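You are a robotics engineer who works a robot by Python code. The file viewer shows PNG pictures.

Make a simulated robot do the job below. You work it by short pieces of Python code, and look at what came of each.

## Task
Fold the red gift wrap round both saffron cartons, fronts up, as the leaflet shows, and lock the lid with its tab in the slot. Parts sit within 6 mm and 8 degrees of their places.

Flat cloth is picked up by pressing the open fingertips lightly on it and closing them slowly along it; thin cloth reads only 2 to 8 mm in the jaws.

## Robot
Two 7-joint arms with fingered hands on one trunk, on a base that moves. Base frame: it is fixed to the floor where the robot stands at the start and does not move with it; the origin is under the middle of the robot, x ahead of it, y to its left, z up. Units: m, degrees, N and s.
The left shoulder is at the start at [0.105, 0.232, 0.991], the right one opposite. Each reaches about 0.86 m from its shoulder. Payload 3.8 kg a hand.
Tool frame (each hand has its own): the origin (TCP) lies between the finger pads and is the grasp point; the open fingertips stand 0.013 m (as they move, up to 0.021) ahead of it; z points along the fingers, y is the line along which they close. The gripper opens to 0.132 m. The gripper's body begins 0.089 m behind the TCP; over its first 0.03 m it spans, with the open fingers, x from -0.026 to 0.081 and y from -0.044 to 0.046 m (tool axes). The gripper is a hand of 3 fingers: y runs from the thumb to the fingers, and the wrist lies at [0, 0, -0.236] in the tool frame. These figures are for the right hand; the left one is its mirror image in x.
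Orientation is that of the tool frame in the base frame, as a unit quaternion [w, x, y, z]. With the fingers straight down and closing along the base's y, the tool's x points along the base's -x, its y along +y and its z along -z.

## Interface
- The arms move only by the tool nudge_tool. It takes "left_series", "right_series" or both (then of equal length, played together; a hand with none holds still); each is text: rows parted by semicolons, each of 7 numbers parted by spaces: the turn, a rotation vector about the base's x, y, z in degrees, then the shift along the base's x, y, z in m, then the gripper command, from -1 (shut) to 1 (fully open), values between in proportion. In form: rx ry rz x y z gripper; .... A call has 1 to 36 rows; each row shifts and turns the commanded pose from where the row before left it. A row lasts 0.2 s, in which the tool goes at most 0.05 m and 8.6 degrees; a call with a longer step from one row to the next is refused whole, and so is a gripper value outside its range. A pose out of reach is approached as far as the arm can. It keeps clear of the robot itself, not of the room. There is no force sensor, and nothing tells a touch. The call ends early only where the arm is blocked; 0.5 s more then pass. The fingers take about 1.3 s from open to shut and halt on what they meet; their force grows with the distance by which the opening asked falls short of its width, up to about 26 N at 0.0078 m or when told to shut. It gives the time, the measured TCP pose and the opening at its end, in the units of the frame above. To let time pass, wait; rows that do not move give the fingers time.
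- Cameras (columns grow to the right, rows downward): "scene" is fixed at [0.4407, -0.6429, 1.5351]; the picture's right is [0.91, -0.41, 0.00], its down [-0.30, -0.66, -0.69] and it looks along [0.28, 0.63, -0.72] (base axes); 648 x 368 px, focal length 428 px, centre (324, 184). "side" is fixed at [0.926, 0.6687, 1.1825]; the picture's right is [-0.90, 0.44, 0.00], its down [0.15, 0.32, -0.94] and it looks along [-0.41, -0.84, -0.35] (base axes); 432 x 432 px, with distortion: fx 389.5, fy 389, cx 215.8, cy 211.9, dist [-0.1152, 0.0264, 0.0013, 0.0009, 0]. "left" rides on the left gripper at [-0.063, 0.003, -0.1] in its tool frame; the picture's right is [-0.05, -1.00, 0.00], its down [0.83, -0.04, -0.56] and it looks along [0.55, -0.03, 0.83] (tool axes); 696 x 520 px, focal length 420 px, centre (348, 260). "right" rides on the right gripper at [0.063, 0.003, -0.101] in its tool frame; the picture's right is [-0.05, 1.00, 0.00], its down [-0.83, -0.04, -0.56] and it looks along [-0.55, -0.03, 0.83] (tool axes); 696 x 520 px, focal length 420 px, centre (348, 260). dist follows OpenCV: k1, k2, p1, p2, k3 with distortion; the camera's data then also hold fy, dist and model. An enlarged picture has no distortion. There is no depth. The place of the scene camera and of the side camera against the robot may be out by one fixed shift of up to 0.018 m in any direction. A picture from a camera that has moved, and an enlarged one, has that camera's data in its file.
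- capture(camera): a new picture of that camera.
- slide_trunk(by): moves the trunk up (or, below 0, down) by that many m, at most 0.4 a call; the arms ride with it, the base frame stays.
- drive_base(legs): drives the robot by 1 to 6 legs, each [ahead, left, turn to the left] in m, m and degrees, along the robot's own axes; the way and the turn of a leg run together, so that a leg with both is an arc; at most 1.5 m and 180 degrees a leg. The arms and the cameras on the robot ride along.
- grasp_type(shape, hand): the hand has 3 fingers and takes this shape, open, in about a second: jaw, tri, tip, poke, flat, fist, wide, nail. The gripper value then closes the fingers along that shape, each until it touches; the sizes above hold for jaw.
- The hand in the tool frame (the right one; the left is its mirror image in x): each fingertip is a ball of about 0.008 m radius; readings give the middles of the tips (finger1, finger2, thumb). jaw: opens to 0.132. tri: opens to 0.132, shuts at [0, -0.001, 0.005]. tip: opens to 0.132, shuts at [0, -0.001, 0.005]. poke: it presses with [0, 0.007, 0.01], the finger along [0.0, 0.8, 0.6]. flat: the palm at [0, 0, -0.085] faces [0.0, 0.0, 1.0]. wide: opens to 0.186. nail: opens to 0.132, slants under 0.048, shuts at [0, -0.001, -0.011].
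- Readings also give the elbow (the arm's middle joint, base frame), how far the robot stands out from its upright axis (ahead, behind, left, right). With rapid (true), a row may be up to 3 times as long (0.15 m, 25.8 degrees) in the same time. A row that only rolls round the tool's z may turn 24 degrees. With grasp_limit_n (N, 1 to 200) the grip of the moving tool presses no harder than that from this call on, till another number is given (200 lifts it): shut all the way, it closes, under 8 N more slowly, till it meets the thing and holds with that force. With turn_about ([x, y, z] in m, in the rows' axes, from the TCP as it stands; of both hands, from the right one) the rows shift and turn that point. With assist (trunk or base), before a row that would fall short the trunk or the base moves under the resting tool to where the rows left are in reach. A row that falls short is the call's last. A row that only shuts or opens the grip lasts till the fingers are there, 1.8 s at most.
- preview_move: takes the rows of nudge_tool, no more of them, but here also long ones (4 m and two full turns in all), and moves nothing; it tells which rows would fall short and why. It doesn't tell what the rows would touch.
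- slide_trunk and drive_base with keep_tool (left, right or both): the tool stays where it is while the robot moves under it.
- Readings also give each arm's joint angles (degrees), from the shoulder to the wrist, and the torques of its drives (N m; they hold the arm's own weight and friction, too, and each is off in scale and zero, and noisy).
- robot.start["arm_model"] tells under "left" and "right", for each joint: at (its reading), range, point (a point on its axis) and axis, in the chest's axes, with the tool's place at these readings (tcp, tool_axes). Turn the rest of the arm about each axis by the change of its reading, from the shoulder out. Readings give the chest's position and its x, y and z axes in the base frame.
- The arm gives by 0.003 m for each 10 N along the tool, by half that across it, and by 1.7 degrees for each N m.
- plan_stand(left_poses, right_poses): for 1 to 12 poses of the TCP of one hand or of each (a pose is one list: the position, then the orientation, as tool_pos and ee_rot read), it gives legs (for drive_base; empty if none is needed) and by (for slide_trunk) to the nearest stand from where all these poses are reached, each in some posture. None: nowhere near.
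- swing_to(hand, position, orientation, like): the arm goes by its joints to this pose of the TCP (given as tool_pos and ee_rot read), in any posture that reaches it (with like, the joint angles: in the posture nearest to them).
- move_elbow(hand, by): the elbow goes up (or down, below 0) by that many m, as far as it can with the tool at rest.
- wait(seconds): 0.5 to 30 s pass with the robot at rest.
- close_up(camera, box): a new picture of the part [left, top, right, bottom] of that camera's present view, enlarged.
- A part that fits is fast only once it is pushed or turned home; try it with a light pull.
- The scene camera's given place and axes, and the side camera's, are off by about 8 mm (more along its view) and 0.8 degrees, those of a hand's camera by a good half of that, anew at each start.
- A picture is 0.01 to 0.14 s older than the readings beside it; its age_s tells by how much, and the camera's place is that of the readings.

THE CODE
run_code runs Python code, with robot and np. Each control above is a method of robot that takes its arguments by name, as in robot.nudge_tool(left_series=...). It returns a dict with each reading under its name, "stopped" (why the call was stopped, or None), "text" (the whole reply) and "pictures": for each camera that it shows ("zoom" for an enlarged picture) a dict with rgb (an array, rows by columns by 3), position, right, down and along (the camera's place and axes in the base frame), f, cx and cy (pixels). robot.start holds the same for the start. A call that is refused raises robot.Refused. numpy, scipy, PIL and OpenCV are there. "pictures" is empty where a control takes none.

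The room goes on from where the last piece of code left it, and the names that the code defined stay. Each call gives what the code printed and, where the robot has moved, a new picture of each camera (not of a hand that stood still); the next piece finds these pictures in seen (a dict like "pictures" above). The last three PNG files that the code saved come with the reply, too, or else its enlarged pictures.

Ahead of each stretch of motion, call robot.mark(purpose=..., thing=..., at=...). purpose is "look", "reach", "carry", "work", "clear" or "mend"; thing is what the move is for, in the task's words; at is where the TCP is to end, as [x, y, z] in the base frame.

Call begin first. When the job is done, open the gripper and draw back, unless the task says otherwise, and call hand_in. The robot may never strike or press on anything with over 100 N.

Request:
begin()

```text
The code runs in /workdir/runs/start0.
t: 0.0
left_tool_pos: [0.5254, 0.1807, 1.0435]
left_ee_rot: [0.0, 0.0, 1.0, 0.0]
left_gripper_width: 0.1319
left_shape: jaw
left_fingertips: [[-0.0117, 0.0737, 0.005], [0.0118, 0.0739, 0.0049], [0.0004, -0.0751, 0.0039]]
left_joint angles: [147.7, 64.9, -73.6, 80.3, -66.2, 115.2, -35.5]
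left_joint torques: [16.99, 0.34, 6.3, -2.78, 0.0, 0.02, 0.07]
left_elbow: [0.3512, 0.3779, 1.1435]
right_tool_pos: [0.3983, -0.1871, 1.0083]
right_ee_rot: [-0.001, 0.001, 1.0, 0.0]
right_gripper_width: 0.1318
right_shape: jaw
right_fingertips: [[0.0122, 0.0745, 0.0048], [-0.0122, 0.0739, 0.0042], [0.0002, -0.0745, 0.0045]]
right_joint angles: [136.0, 75.7, -53.2, 113.1, 124.4, -115.2, -10.4]
right_joint torques: [10.85, 0.31, 5.33, -1.91, 0.11, 0.25, 0.14]
right_elbow: [0.3279, -0.4415, 1.1024]
trunk travel left (down, up): [-0.275, 0.207]
robot x, y, heading: [0.0035, 0.0015, 0.1]
stands out: [0.613, 0.294, 0.451, 0.511]
chest position: [0.0594, -0.0007, 0.9786]
chest axes: [[0.8296, 0.0, -0.5584], [0.0, 1.0, 0.0], [0.5584, 0.0, 0.8296]]
at 0 s; pictures: scene, right, left, side
```

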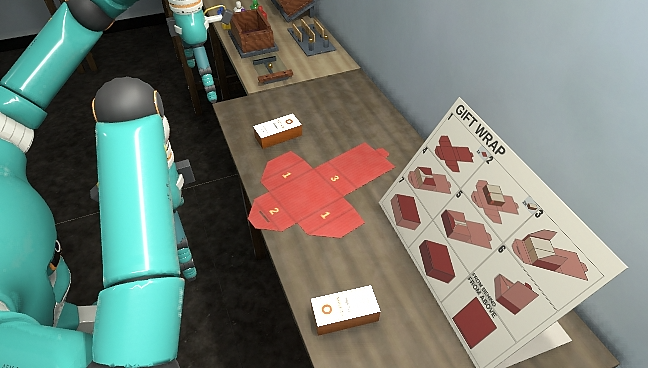

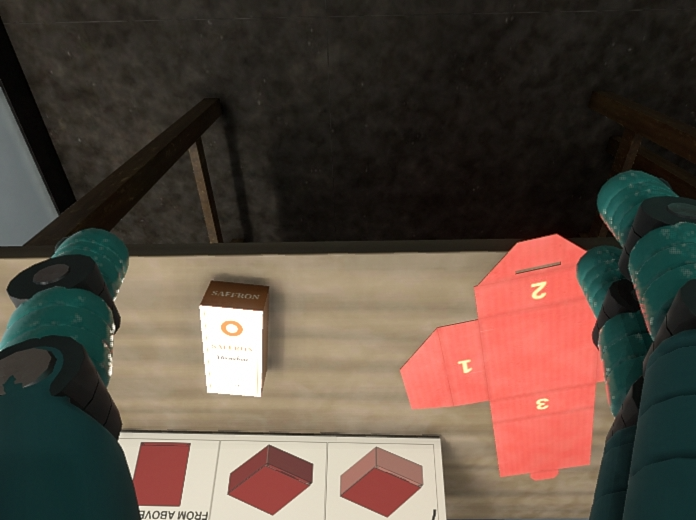

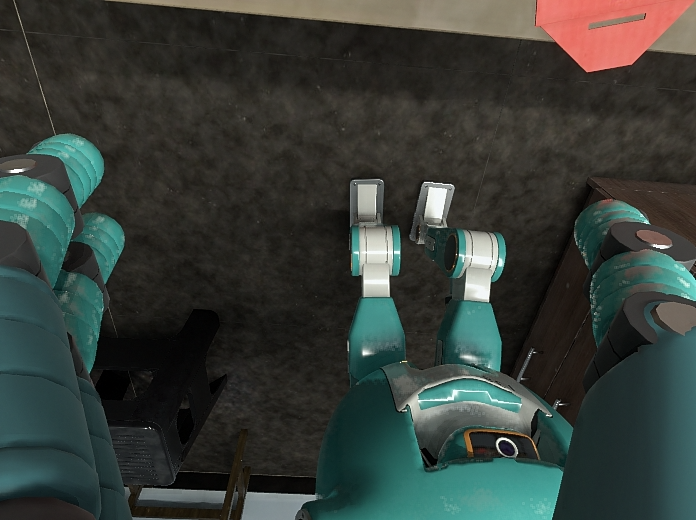

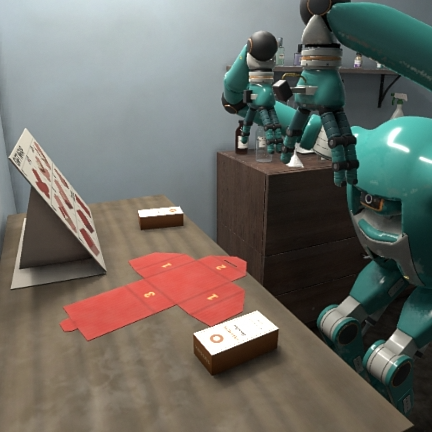

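```python
print(robot.start.keys())
for k,p in robot.start['pictures'].items():
    print(k,{a:b for a,b in p.items() if a!='rgb'})
print(robot.start['arm_model'])
r=robot.close_up(camera='scene',box=[370,90,640,368])
print(r['text'])
r=robot.close_up(camera='scene',box=[230,100,410,250])
r=robot.close_up(camera='right',box=[380,210,640,500])
```

```text
dict_keys(['stopped', 'text', 't', 'left_tool_pos', 'left_ee_rot', 'left_gripper_width', 'left_shape', 'left_fingertips', 'left_joint angles', 'left_joint torques', 'left_elbow', 'right_tool_pos', 'right_ee_rot', 'right_gripper_width', 'right_shape', 'right_fingertips', 'right_joint angles', 'right_joint torques', 'right_elbow', 'trunk travel left (down, up)', 'robot x, y, heading', 'stands out', 'chest position', 'chest axes', 'pictures', 'arm_model'])
scene {'position': array([ 0.4407, -0.6429,  1.5351]), 'right': array([ 0.912 , -0.4103,  0.    ]), 'down': array([-0.2958, -0.6574, -0.693 ]), 'along': array([ 0.2843,  0.632 , -0.7209]), 'f': 428.5, 'cx': 324.0, 'cy': 184.0, 'age_s': 0.086}
right {'position': array([ 0.3351, -0.1817,  1.1095]), 'right': array([5.220e-02, 9.986e-01, 5.000e-04]), 'down': array([ 0.8305, -0.0436,  0.5553]), 'along': array([ 0.5545, -0.0286, -0.8317]), 'f': 419.9, 'cx': 348.0, 'cy': 260.0, 'age_s': 0.083}
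left {'position': array([0.5888, 0.1853, 1.1416]), 'right': array([ 0.0529, -0.9986,  0.0014]), 'down': array([-0.8299, -0.0432,  0.5562]), 'along': array([-0.5554, -0.0306, -0.8311]), 'f': 419.9, 'cx': 348.0, 'cy': 260.0, 'age_s': 0.095}
side {'position': array([0.926 , 0.6687, 1.1825]), 'right': array([-0.8981,  0.4397,  0.    ]), 'down': array([ 0.1544,  0.3154, -0.9363]), 'along': array([-0.4117, -0.8409, -0.3511]), 'f': 389.5, 'cx': 215.8, 'cy': 211.9, 'fy': 389.0, 'dist': array([-0.1152,  0.0264,  0.0013,  0.0009,  0.    ]), 'model': 'radial', 'age_s': 0.085}
{'left': {'at': [147.73, 64.87, -73.63, 80.34, -66.18, 115.16, -35.51], 'range': [[-66.0, 170.0], [-23.0, 147.0], [-147.0, 147.0], [2.0, 144.0], [-164.0, 164.0], [-115.0, 115.0], [-172.0, 172.0]], 'point': [[0.02, 0.1739, 0.0], [0.0309, 0.2318, 0.036], [0.0657, 0.2838, 0.1097], [0.1509, 0.3805, 0.2973], [0.1797, 0.3302, 0.3785], [0.2199, 0.1811, 0.5093], [0.2506, 0.1811, 0.4637]], 'axis': [[0.0, -0.9553, -0.2955], [-0.8455, -0.1578, 0.5101], [-0.3595, -0.5382, -0.7623], [0.9225, -0.082, -0.3771], [-0.1988, 0.7366, -0.6464], [0.6752, 0.581, 0.4545], [-0.5584, 0.0001, 0.8296]], 'slides': [False, False, False, False, False, False, False], 'tcp': [0.3519, 0.1811, 0.3132], 'tool_axes': [[-0.8296, -0.0002, -0.5584], [-0.0001, 1.0, -0.0002], [0.5584, -0.0001, -0.8296]]}, 'right': {'at': [135.97, 75.72, -53.22, 113.06, 124.43, -115.16, -10.4], 'range': [[-66.0, 170.0], [-23.0, 147.0], [-147.0, 147.0], [2.0, 144.0], [-164.0, 164.0], [-115.0, 115.0], [-172.0, 172.0]], 'point': [[0.02, -0.1739, 0.0], [0.0342, -0.2326, 0.0335], [0.0693, -0.3006, 0.0926], [0.1525, -0.4397, 0.2524], [0.1532, -0.3664, 0.3199], [0.1327, -0.1863, 0.4099], [0.1634, -0.1863, 0.3643]], 'axis': [[0.0, -0.9553, 0.2955], [0.719, -0.2054, -0.6639], [0.3628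, -0.7039, 0.6106], [-0.9308, -0.2426, 0.2734], [-0.1013, 0.89, 0.4447], [0.8159, -0.1814, 0.549], [0.5583, 0.0003, -0.8296]], 'slides': [False, False, False, False, False, False, False], 'tcp': [0.2646, -0.1863, 0.2138], 'tool_axes': [[-0.8296, 0.0009, -0.5583], [0.0006, 1.0, 0.0007], [0.5583, 0.0003, -0.8296]]}}
1.32 times; it has an f, cx and cy of its own
at 0 s; pictures: 002_zoom.png, 003_zoom.png, 004_zoom.png
```

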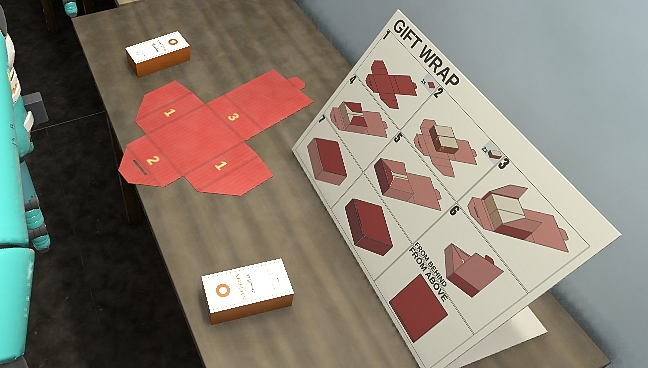

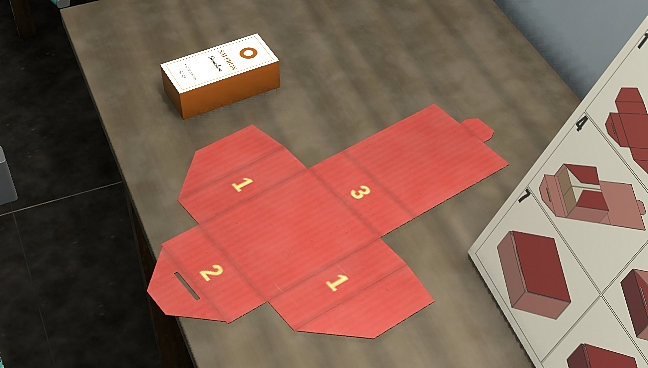

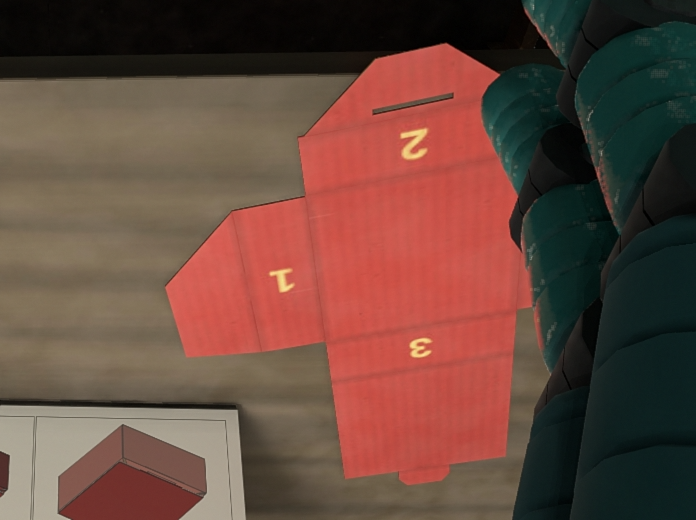

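```python
import cv2
from PIL import Image
def save(name,a): Image.fromarray(a).save(name)
# mosaic the scene at 5x
def cu(cam,box):
    return robot.close_up(camera=cam,box=box)['pictures']['zoom']
z=cu('scene',[420,110,528,171]); print({a:b for a,b in z.items() if a!='rgb'}, z['rgb'].shape)
S=6
big=np.zeros((368*S,648*S,3),np.uint8)
def paste(z,base):
    f=z['f']; k=S*base['f']/f
    M=np.array([[k,0,S*base['cx']-k*z['cx']],[0,k,S*base['cy']-k*z['cy']]])
    w=cv2.warpAffine(z['rgb'],M,(648*S,368*S),flags=cv2.INTER_LINEAR)
    m=cv2.warpAffine(np.ones(z['rgb'].shape[:2],np.uint8)*255,M,(648*S,368*S),flags=cv2.INTER_LINEAR)>250
    big[m]=w[m]
base=robot.start['pictures']['scene']
for y in range(90,368,55):
    for x in (375,470,540):
        yy=min(y,368-61)
        z=cu('scene',[x,yy,x+108,yy+61]); paste(z,base)
src=np.float32([[459,97],[628,267],[378,203],[480,385]])*S
# rough homography of the leaflet
dst=np.float32([[0,0],[1500,0],[0,1300],[1500,1300]])
H=cv2.getPerspectiveTransform(src,dst)
out=cv2.warpPerspective(big,H,(1500,1350))
save('leaf.png',out)
save('leafraw.png',big[90*S:,370*S:])
```

```text
{'position': array([ 0.4407, -0.6429,  1.5351]), 'right': array([ 0.912 , -0.4103,  0.    ]), 'down': array([-0.2958, -0.6574, -0.693 ]), 'along': array([ 0.2843,  0.632 , -0.7209]), 'f': 2571.0, 'cx': -576.0, 'cy': 445.0, 'age_s': 0.086} (368, 648, 3)
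at 0 s; pictures: leaf.png, leafraw.png
```

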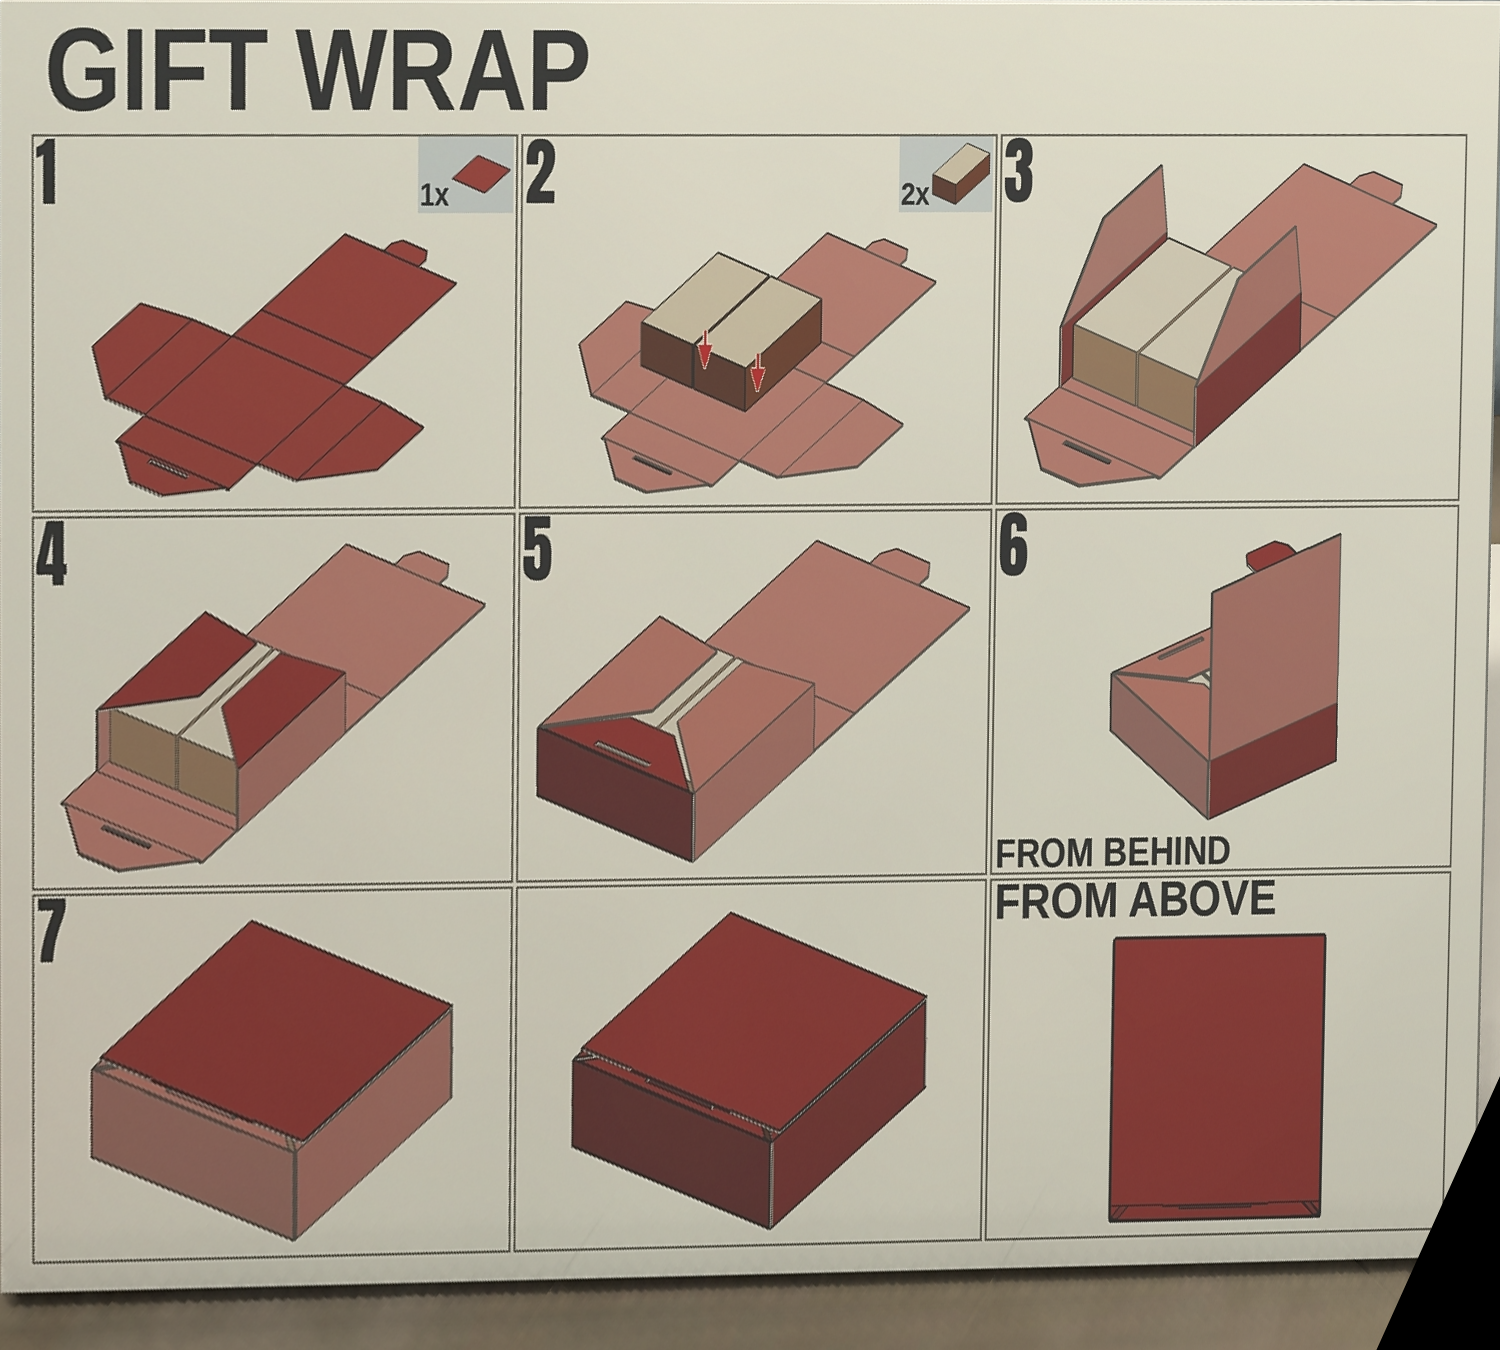

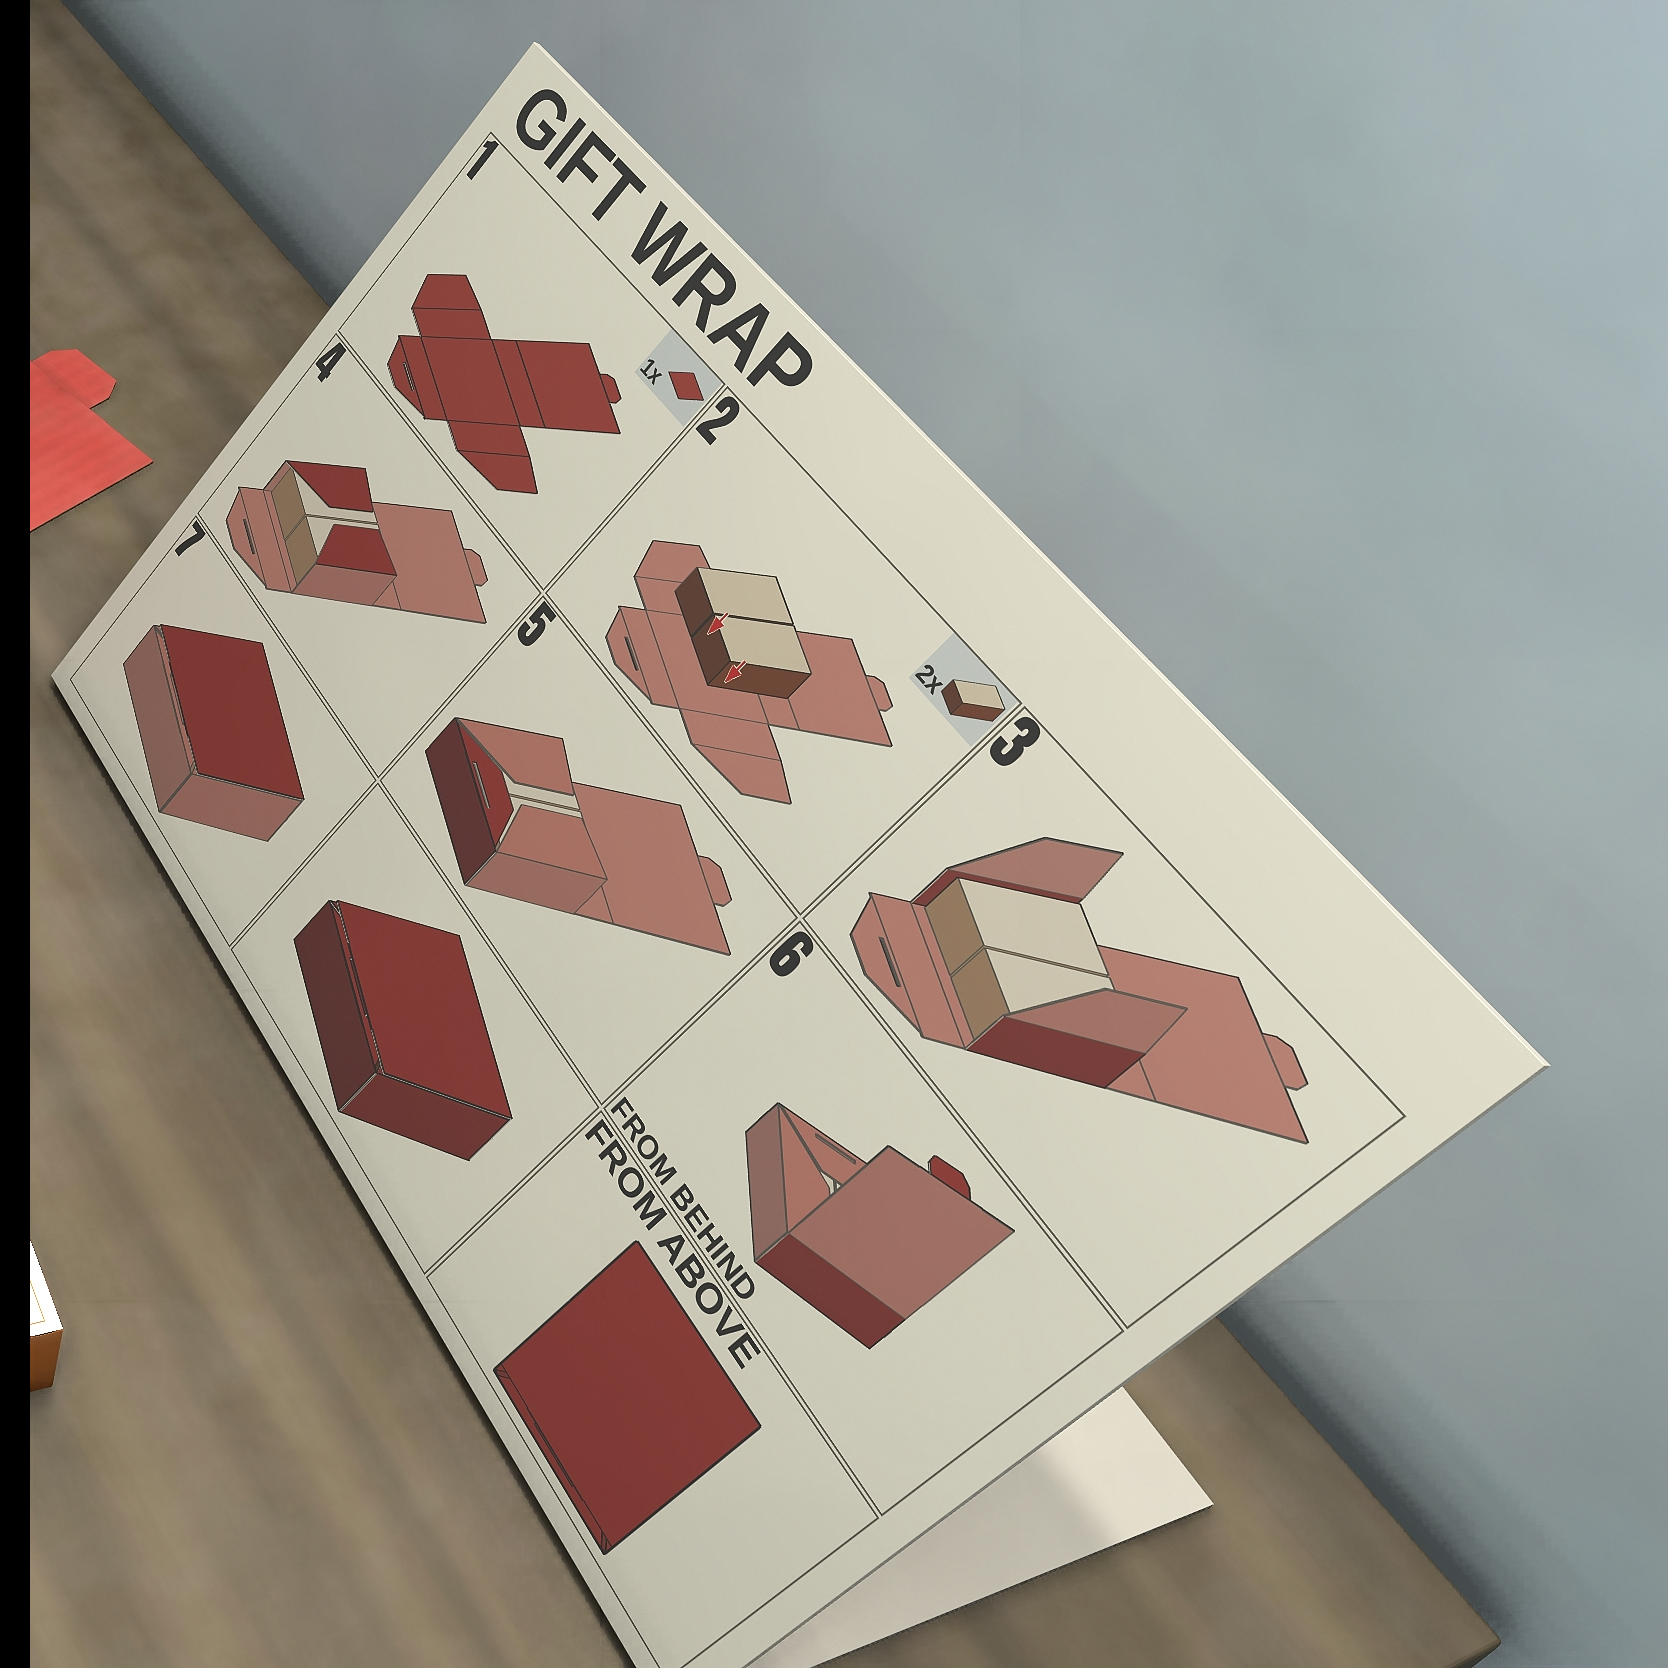

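```python
def mosaic(cam,box,S=6):
    """undistorted mosaic of a box at S times; returns picture dict"""
    base=robot.capture(camera=cam)['pictures'][cam]
    Hh,Ww=base['rgb'].shape[:2]
    w,h=Ww//S,Hh//S
    x0,y0,x1,y1=box
    W=int((x1-x0)*S);Hn=int((y1-y0)*S)
    out=np.zeros((Hn,W,3),np.uint8)
    F=base['f']*S; CX=(base['cx']-x0)*S; CY=(base['cy']-y0)*S
    xs=list(range(x0-4,x1,w-12)); ys=list(range(y0-4,y1,h-12))
    for y in ys:
        for x in xs:
            xx=max(0,min(x,Ww-w)); yy=max(0,min(y,Hh-h))
            z=cu(cam,[xx,yy,xx+w,yy+h])
            k=F/z['f']; ky=F/z.get('fy',z['f'])
            M=np.array([[k,0,CX-k*z['cx']+0.5*k-0.5],[0,ky,CY-ky*z['cy']+0.5*ky-0.5]])
            wi=cv2.warpAffine(z['rgb'],M,(W,Hn),flags=cv2.INTER_LINEAR)
            m=cv2.warpAffine(np.ones(z['rgb'].shape[:2],np.uint8)*255,M,(W,Hn),flags=cv2.INTER_LINEAR)>250
            out[m]=wi[m]
    d={k:z[k] for k in ('position','right','down','along')}
    d.update(rgb=out,f=F,cx=CX,cy=CY)
    return d
msc=mosaic('scene',[235,100,410,345]); save('msc.png',msc['rgb'])
msd=mosaic('side',[50,195,295,385]); save('msd.png',msd['rgb'])
mr=mosaic('right',[385,220,625,495]); save('mr.png',mr['rgb'])
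for m in (msc,msd,mr): print({a:b for a,b in m.items() if a!='rgb'})
```

```text
{'position': array([ 0.4407, -0.6429,  1.5351]), 'right': array([ 0.912 , -0.4103,  0.    ]), 'down': array([-0.2958, -0.6574, -0.693 ]), 'along': array([ 0.2843,  0.632 , -0.7209]), 'f': 2571.0, 'cx': 534.0, 'cy': 504.0}
{'position': array([0.926 , 0.6687, 1.1825]), 'right': array([-0.8981,  0.4397,  0.    ]), 'down': array([ 0.1544,  0.3154, -0.9363]), 'along': array([-0.4117, -0.8409, -0.3511]), 'f': 2337.0, 'cx': 994.8000000000001, 'cy': 101.40000000000003}
{'position': array([ 0.3351, -0.1817,  1.1095]), 'right': array([5.220e-02, 9.986e-01, 5.000e-04]), 'down': array([ 0.8305, -0.0436,  0.5553]), 'along': array([ 0.5545, -0.0286, -0.8317]), 'f': 2519.3999999999996, 'cx': -222.0, 'cy': 240.0}
at 0 s; pictures: msc.png, msd.png, mr.png
```

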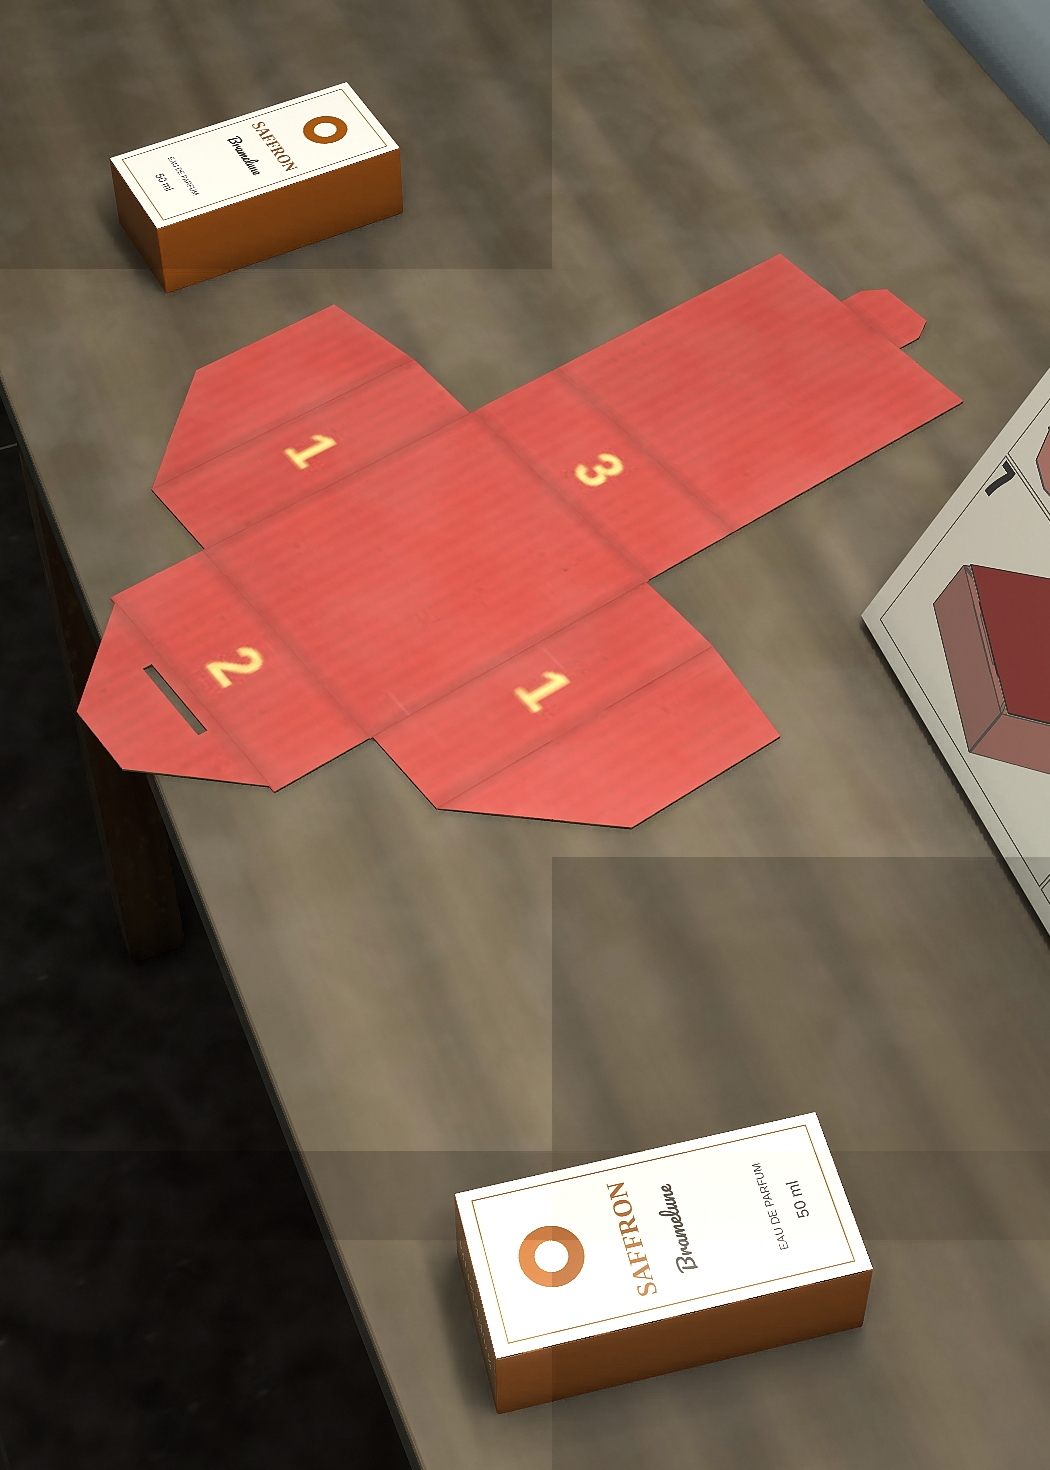

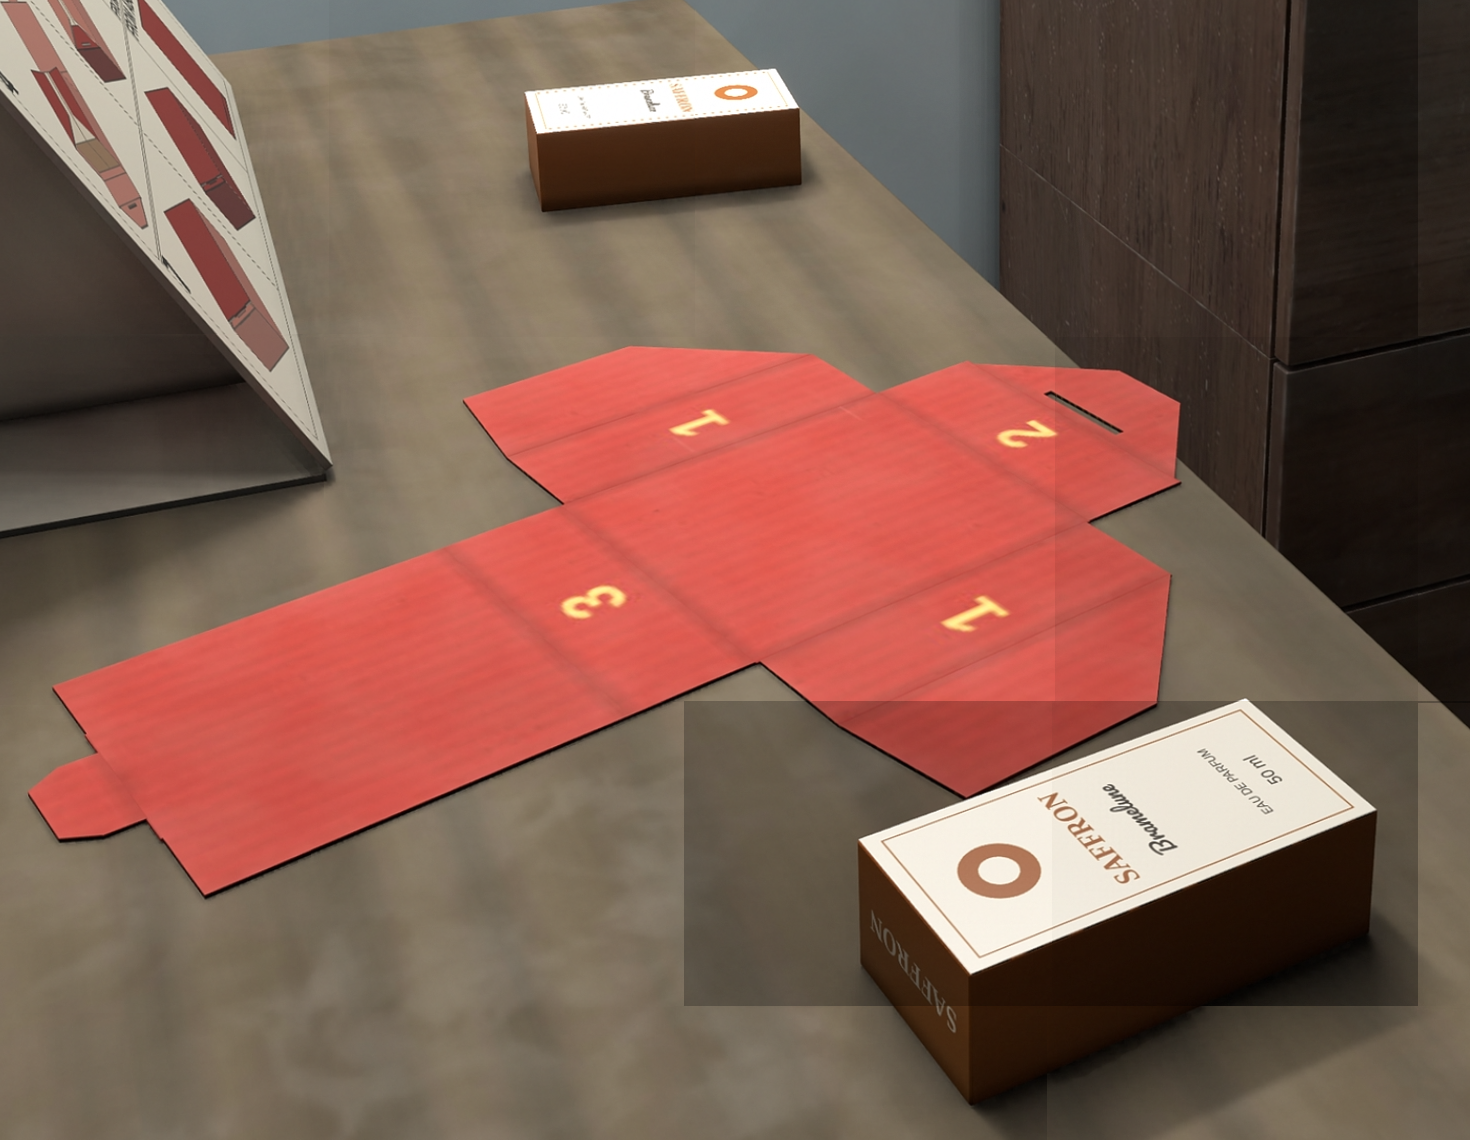

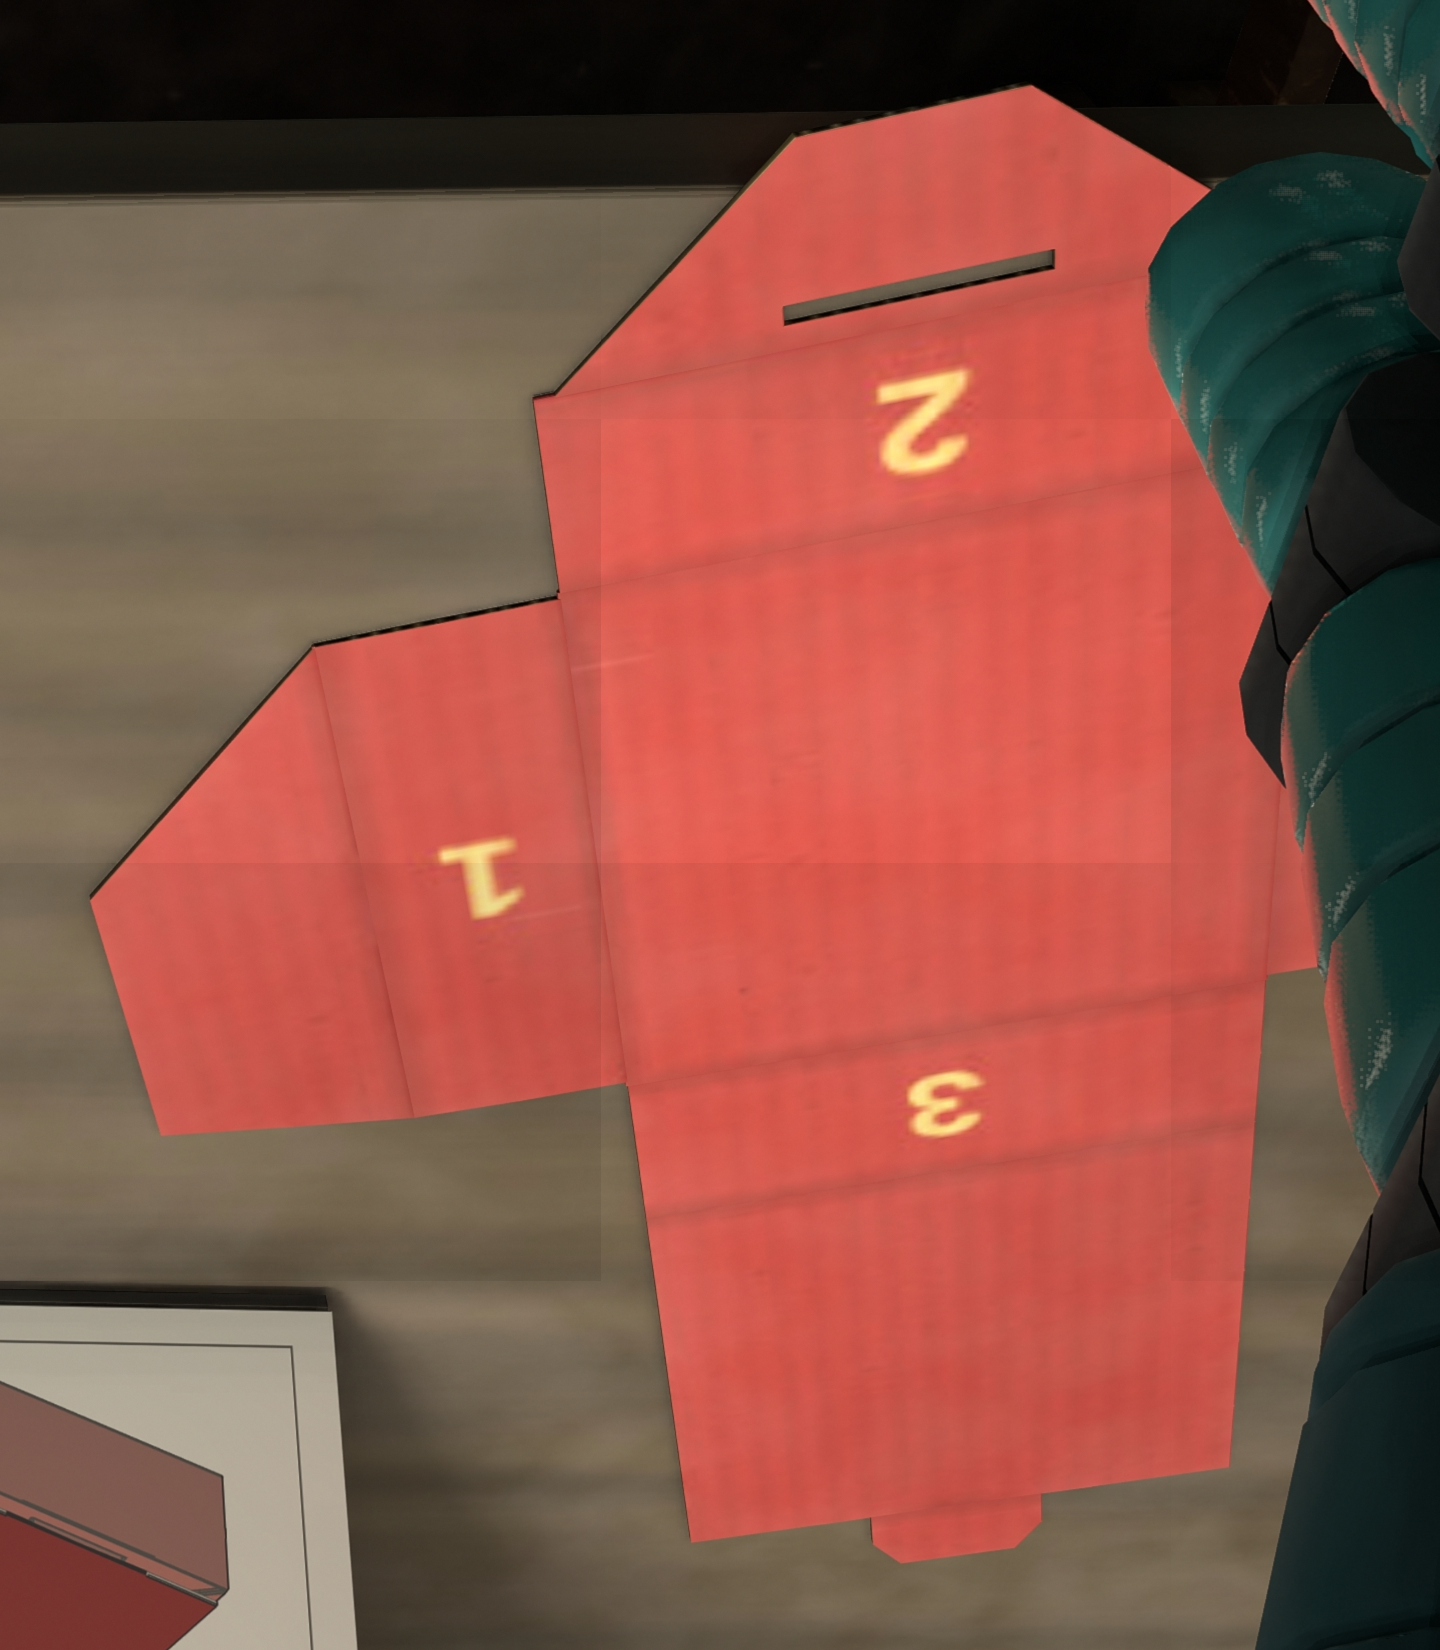

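```python
ml=mosaic('left',[520,0,696,90]); save('ml.png',ml['rgb'])
mr2=mosaic('right',[180,240,290,410]); save('mr2.png',mr2['rgb'])
ml0=robot.capture(camera='left')['pictures']['left']
```

```text
at 0 s; pictures: ml.png, mr2.png
```

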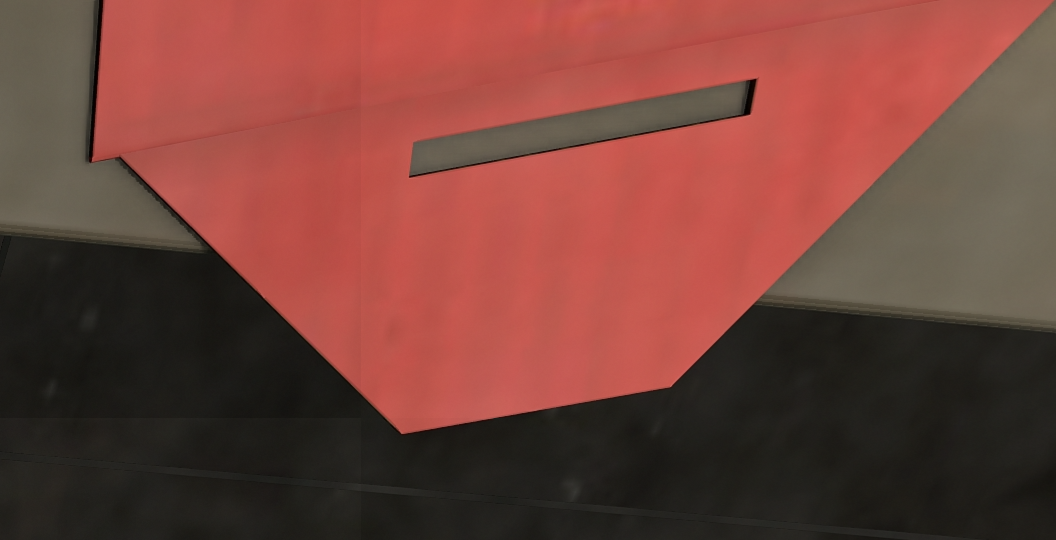

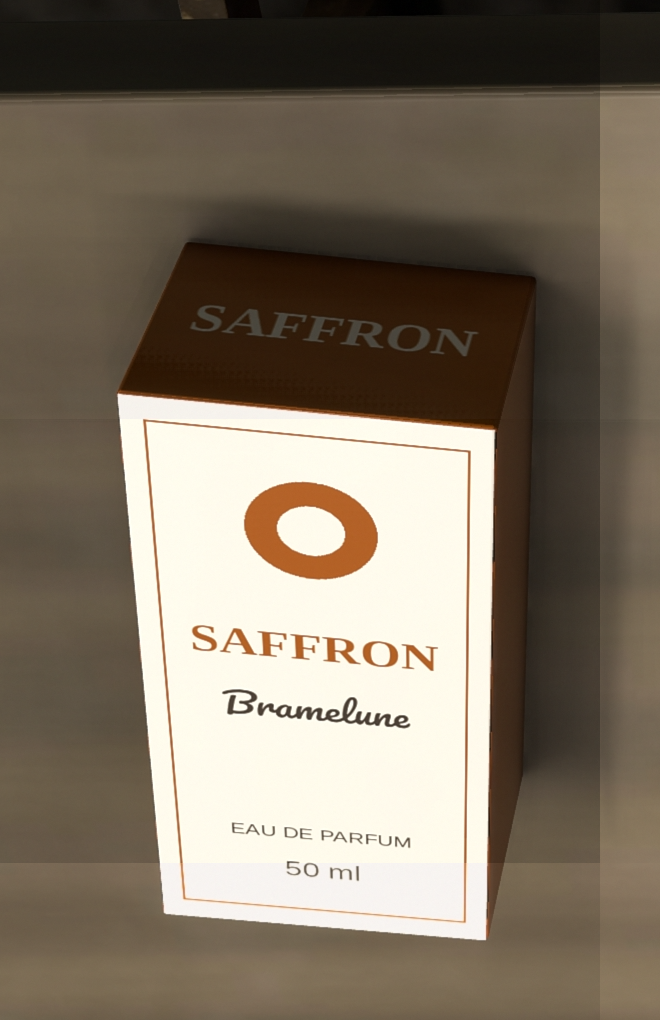

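```python
from scipy.optimize import least_squares
from scipy.spatial.transform import Rotation as Rot
np.set_printoptions(precision=4,suppress=True,linewidth=160)
obs={
'msc':dict(FR=(372,738),FL=(205,549),BL=(470,412),BR=(648,582),RwF=(437,808),RtF=(632,828),RtB=(780,737),RwB=(711,646),LwF=(152,491),LtF=(197,370),LtB=(334,305),LwB=(415,360),
  FwR=(275,791),FwL=(111,598),FtR=(123,769),FtL=(77,712),sLo=(143,668),sLi=(152,664),sRi=(207,730),sRo=(198,734),lidL=(780,254),lidR=(963,402),tL=(887,289),tR=(926,321),
  aFL=(456,1193),aBL=(815,1112),aBR=(873,1268),aFR=(496,1358),aFRb=(498,1413),aBRb=(862,1326),
  bFL=(110,158),bBL=(347,82),bBR=(399,148),bFR=(157,228),bFRb=(166,293),bBRb=(402,212),leaf=(862,616)),
'msd':dict(FR=(873,392),FL=(1088,521),BL=(760,661),BR=(565,503),RwF=(812,354),RtF=(631,346),RtB=(463,401),RwB=(509,457),LwF=(1171,574),LtF=(1157,702),LwB=(840,724),
  FwR=(968,361),FwL=(1181,482),FtR=(1121,371),FtL=(1180,403),lidR=(53,688),lidL=(206,894),tR=(28,794),tL=(60,839),
  aFR=(776,69),aFL=(799,108),aBL=(536,133),aBR=(525,92),aFLb=(801,184),aBLb=(542,211),
  bFR=(1246,699),bFL=(1377,810),bBL=(970,975),bBR=(859,840),bBLb=(972,1104),bFLb=(1368,934),bBRb=(861,964),leaf=(332,465)),
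'mr':dict(FR=(559,596),BR=(627,1084),BL=(1267,975),RwF=(314,647),RtF=(90,899),RtB=(161,1135),RwB=(414,1117),FwR=(534,399),FtR=(796,137),FtL=(1032,86),sRo=(783,307),sLo=(1054,250),sLi=(1054,268),sRi=(785,325),lidR=(692,1542),lidL=(1229,1467),tR=(901,1563),tL=(1016,1547),leaf=(332,1311)),
'mr2':dict(aFR=(118,393),aFL=(496,430),aBL=(486,940),aBR=(164,913),aFRb=(188,242),aFLb=(537,278),aBLb=(523,775)),
'ml':dict(FwL=(92,162),FtL=(402,433),FtR=(671,386),sLo=(409,177),sLi=(414,141),sRi=(758,78),sRo=(751,114))}
cams=dict(msc=msc,msd=msd,mr=mr,mr2=mr2,ml=ml); grp=dict(msc=0,msd=1,mr=2,mr2=2,ml=3)
def camR(c): return np.array([c['right'],c['down'],c['along']])
def corr(c,d):
    R=camR(c); 
    U,_,V=np.linalg.svd(R);R=U@V
    return c['position']+R.T@d[:3], Rot.from_rotvec(d[3:]).as_matrix()@R
def projc(c,d,P):
    p,R=corr(c,d); q=(np.atleast_2d(P)-p)@R.T
    return np.c_[c['f']*q[:,0]/q[:,2]+c['cx'],c.get('fy',c['f'])*q[:,1]/q[:,2]+c['cy']]
def ray(c,d,uv):
    p,R=corr(c,d); v=R.T@np.array([(uv[0]-c['cx'])/c['f'],(uv[1]-c['cy'])/c['f'],1]); return p,v/np.linalg.norm(v)
def tri(rs):
    A=np.zeros((3,3));b=np.zeros(3)
    for p,v in rs:
        M=np.eye(3)-np.outer(v,v);A+=M;b+=M@p
    return np.linalg.solve(A,b)
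names=sorted({n for o in obs.values() for n in o if sum(n in oo for oo in obs.values())>1})
P0=np.array([tri([ray(cams[c],np.zeros(6),obs[c][n]) for c in obs if n in obs[c]]) for n in names])
flat=['FR','FL','BL','BR']
def res(x):
    D=x[:24].reshape(4,6);P=x[24:].reshape(-1,3);r=[]
    for c in obs:
        ii=[i for i,n in enumerate(names) if n in obs[c]]
        r+=list(((projc(cams[c],D[grp[c]],P[ii])-np.array([obs[c][names[i]] for i in ii]))/1.5).ravel())
    for g,(sp,sr) in enumerate([(0.012,0.012),(0.012,0.012),(0.003,0.006),(0.003,0.006)]):
        r+=list(D[g,:3]/sp)+list(D[g,3:]/sr)
    zb=[P[names.index(n),2] for n in flat]; r+=list((zb-np.mean(zb))/0.0003)
    zt=[P[names.index(n),2] for n in ['aFL','aBL','aBR','aFR','bFL','bBL','bBR','bFR']]; r+=list((zt-np.mean(zt))/0.0003)
    return np.array(r)
s=least_squares(res,np.r_[np.zeros(24),P0.ravel()],loss='soft_l1')
D=s.x[:24].reshape(4,6);P=dict(zip(names,s.x[24:].reshape(-1,3)))
print(D, np.sqrt(np.mean(s.fun**2)))
for n,p0 in zip(names,P0): print(n,P[n],p0)
```

```text
[[ 0.0011 -0.004  -0.0068  0.0007  0.0044  0.0007]
 [-0.0142 -0.007   0.0017 -0.0059 -0.0014  0.    ]
 [-0.0002  0.0002  0.0036 -0.0027  0.0007  0.0039]
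 [-0.001   0.003   0.0002  0.0025  0.0026 -0.0037]] 0.3656807875869827
BL [0.733  0.0819 0.7834] [0.7337 0.0881 0.7772]
BR [ 0.7594 -0.0357  0.7835] [ 0.7593 -0.0318  0.7773]
FL [0.6044 0.0531 0.7834] [0.6027 0.0617 0.7723]
FR [ 0.6305 -0.0645  0.7833] [ 0.6315 -0.0592  0.7753]
FtL [ 0.5331 -0.0069  0.7834] [ 0.5339 -0.0028  0.7769]
FtR [ 0.5404 -0.0402  0.7833] [ 0.5412 -0.0363  0.7767]
FwL [0.5621 0.0433 0.7831] [0.5617 0.0466 0.7742]
FwR [ 0.5884 -0.0734  0.7829] [ 0.5891 -0.0673  0.7744]
LtF [0.6356 0.1541 0.7838] [0.6341 0.1629 0.7733]
LwB [0.7236 0.1222 0.7832] [0.7218 0.1292 0.7726]
LwF [0.5955 0.0935 0.7828] [0.5939 0.1025 0.7719]
RtB [ 0.7715 -0.1269  0.7831] [ 0.7708 -0.124   0.7768]
RtF [ 0.7015 -0.1426  0.7833] [ 0.7012 -0.1391  0.7765]
RwB [ 0.7677 -0.0766  0.7835] [ 0.7673 -0.073   0.7772]
RwF [ 0.6403 -0.1052  0.7832] [ 0.6405 -0.1004  0.7755]
aBL [ 0.6943 -0.2914  0.8199] [ 0.6929 -0.2896  0.8136]
aBLb [ 0.6944 -0.2911  0.7825] [ 0.6903 -0.2874  0.7769]
aBR [ 0.6847 -0.3458  0.82  ] [ 0.6828 -0.3442  0.8136]
aFL [ 0.579  -0.2709  0.8199] [ 0.5779 -0.2682  0.812 ]
aFLb [ 0.579  -0.2707  0.7825] [ 0.5753 -0.2668  0.7753]
aFR [ 0.5691 -0.3254  0.82  ] [ 0.5675 -0.3231  0.8122]
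aFRb [ 0.5692 -0.3253  0.7826] [ 0.5709 -0.3267  0.7813]
bBL [0.753  0.2722 0.82  ] [0.7513 0.2799 0.8103]
bBR [0.7569 0.2172 0.8199] [0.7549 0.2243 0.8099]
bBRb [0.7571 0.2173 0.7825] [0.7551 0.2246 0.7723]
bFL [0.636  0.2635 0.8199] [0.6349 0.2731 0.8104]
bFR [0.6401 0.2086 0.8199] [0.6387 0.2179 0.81  ]
leaf [ 0.8264 -0.0896  0.7875] [ 0.8257 -0.0871  0.7819]
lidL [0.9007 0.1189 0.7837] [0.9007 0.1225 0.7786]
lidR [0.9272 0.0023 0.7833] [0.9266 0.0046 0.7781]
sLi [0.5663 0.0039 0.7833] [0.5698 0.0041 0.7812]
sLo [0.5625 0.0031 0.7835] [0.566  0.0032 0.7815]
sRi [ 0.5751 -0.0359  0.7835] [ 0.5787 -0.0359  0.7812]
sRo [ 0.5713 -0.0368  0.7836] [ 0.5749 -0.0367  0.7814]
tL [0.9326 0.0783 0.7835] [0.9325 0.0811 0.7785]
tR [0.9386 0.053  0.7832] [0.9381 0.0556 0.7782]
at 0 s; pictures: none, as the robot has not moved
```

```python
a=mosaic('side',[235,20,365,195]); save('a.png',a['rgb'])
b=mosaic('left',[0,120,140,300]); c=mosaic('left',[560,180,696,360])
save('b.png',np.hstack([b['rgb'],c['rgb']]))
z=msd['rgb'][660:920,0:300]; z2=mr['rgb'][1400:1600,660:1260]
z=cv2.resize(z,None,fx=4,fy=4,interpolation=cv2.INTER_CUBIC); z2=cv2.resize(z2,None,fx=2,fy=2,interpolation=cv2.INTER_CUBIC)
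save('c.png',np.vstack([z,z2]))
C0=np.mean([P[n] for n in flat],0); U=(P['BL']-P['FL']+P['BR']-P['FR']);U[2]=0;U/=np.linalg.norm(U);V=np.array([-U[1],U[0],0])
print(C0,np.degrees(np.arctan2(U[1],U[0])))
def onz(c,d,uv,z):
    p,v=ray(c,d,uv); return p+v*(z-p[2])/v[2]
for n in names: print(n,np.round([1000*(P[n]-C0)@U,1000*(P[n]-C0)@V],1))
for n,uv in dict(backwL=(1252,1123),backwR=(648,1221),tabR=(871,1518),tabR2=(873,1545),tabL=(1041,1494),tabL2=(1041,1521),edge1=(0,199),edge2=(730,188)).items():
    q=onz(mr,D[2],uv,0.7834 if 'edge' not in n else 0.7822); print(n,q,np.round([1000*(q-C0)@U,1000*(q-C0)@V],1))
```

```text
[0.6819 0.0087 0.7834] 12.617088550772282
BL [65.9 60.2]
BR [ 66.  -60.2]
FL [-65.8  60.3]
FR [-66.1 -60.3]
FtL [-148.6   17.2]
FtR [-148.8  -16.8]
FwL [-109.3   59.9]
FwR [-109.1  -59.7]
LtF [-13.4 152. ]
LwB [ 65.5 101.6]
LwF [-65.8 101.6]
RtB [  57.8 -151.9]
RtF [ -13.8 -151.9]
RwB [  65.1 -102. ]
RwF [ -65.4 -102. ]
aBL [ -53.4 -295.6]
aBLb [ -53.2 -295.3]
aBR [ -74.7 -346.6]
aFL [-161.4 -250.4]
aFLb [-161.4 -250.2]
aFR [-183.  -301.4]
aFRb [-182.9 -301.3]
bBL [127.  241.5]
bBR [118.8 187. ]
bBRb [119.  187.1]
bFL [ 10.9 258.7]
bFR [  2.9 204.2]
leaf [ 119.5 -127.5]
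lidL [237.7  59.8]
lidR [238.  -59.8]
sLi [-113.8   20.5]
sLo [-117.7   20.6]
sRi [-113.9  -20.2]
sRo [-117.8  -20.2]
tL [259.9  13.1]
tR [260.2 -12.8]
backwL [0.7776 0.091  0.7834] [111.4  59.4]
backwR [ 0.804  -0.0252  0.7834] [111.8 -59.7]
tabR [0.9187 0.0421 0.7834] [238.4 -19.1]
tabR2 [0.9302 0.0448 0.7834] [250.3 -19.1]
tabL [0.9104 0.0791 0.7834] [238.4  18.8]
tabL2 [0.9217 0.0817 0.7834] [250.   18.8]
edge1 [ 0.5464 -0.1591  0.7822] [-168.8 -134.2]
edge2 [ 0.5497 -0.0481  0.7822] [-141.3  -26.6]
at 0 s; pictures: a.png, b.png, c.png
```

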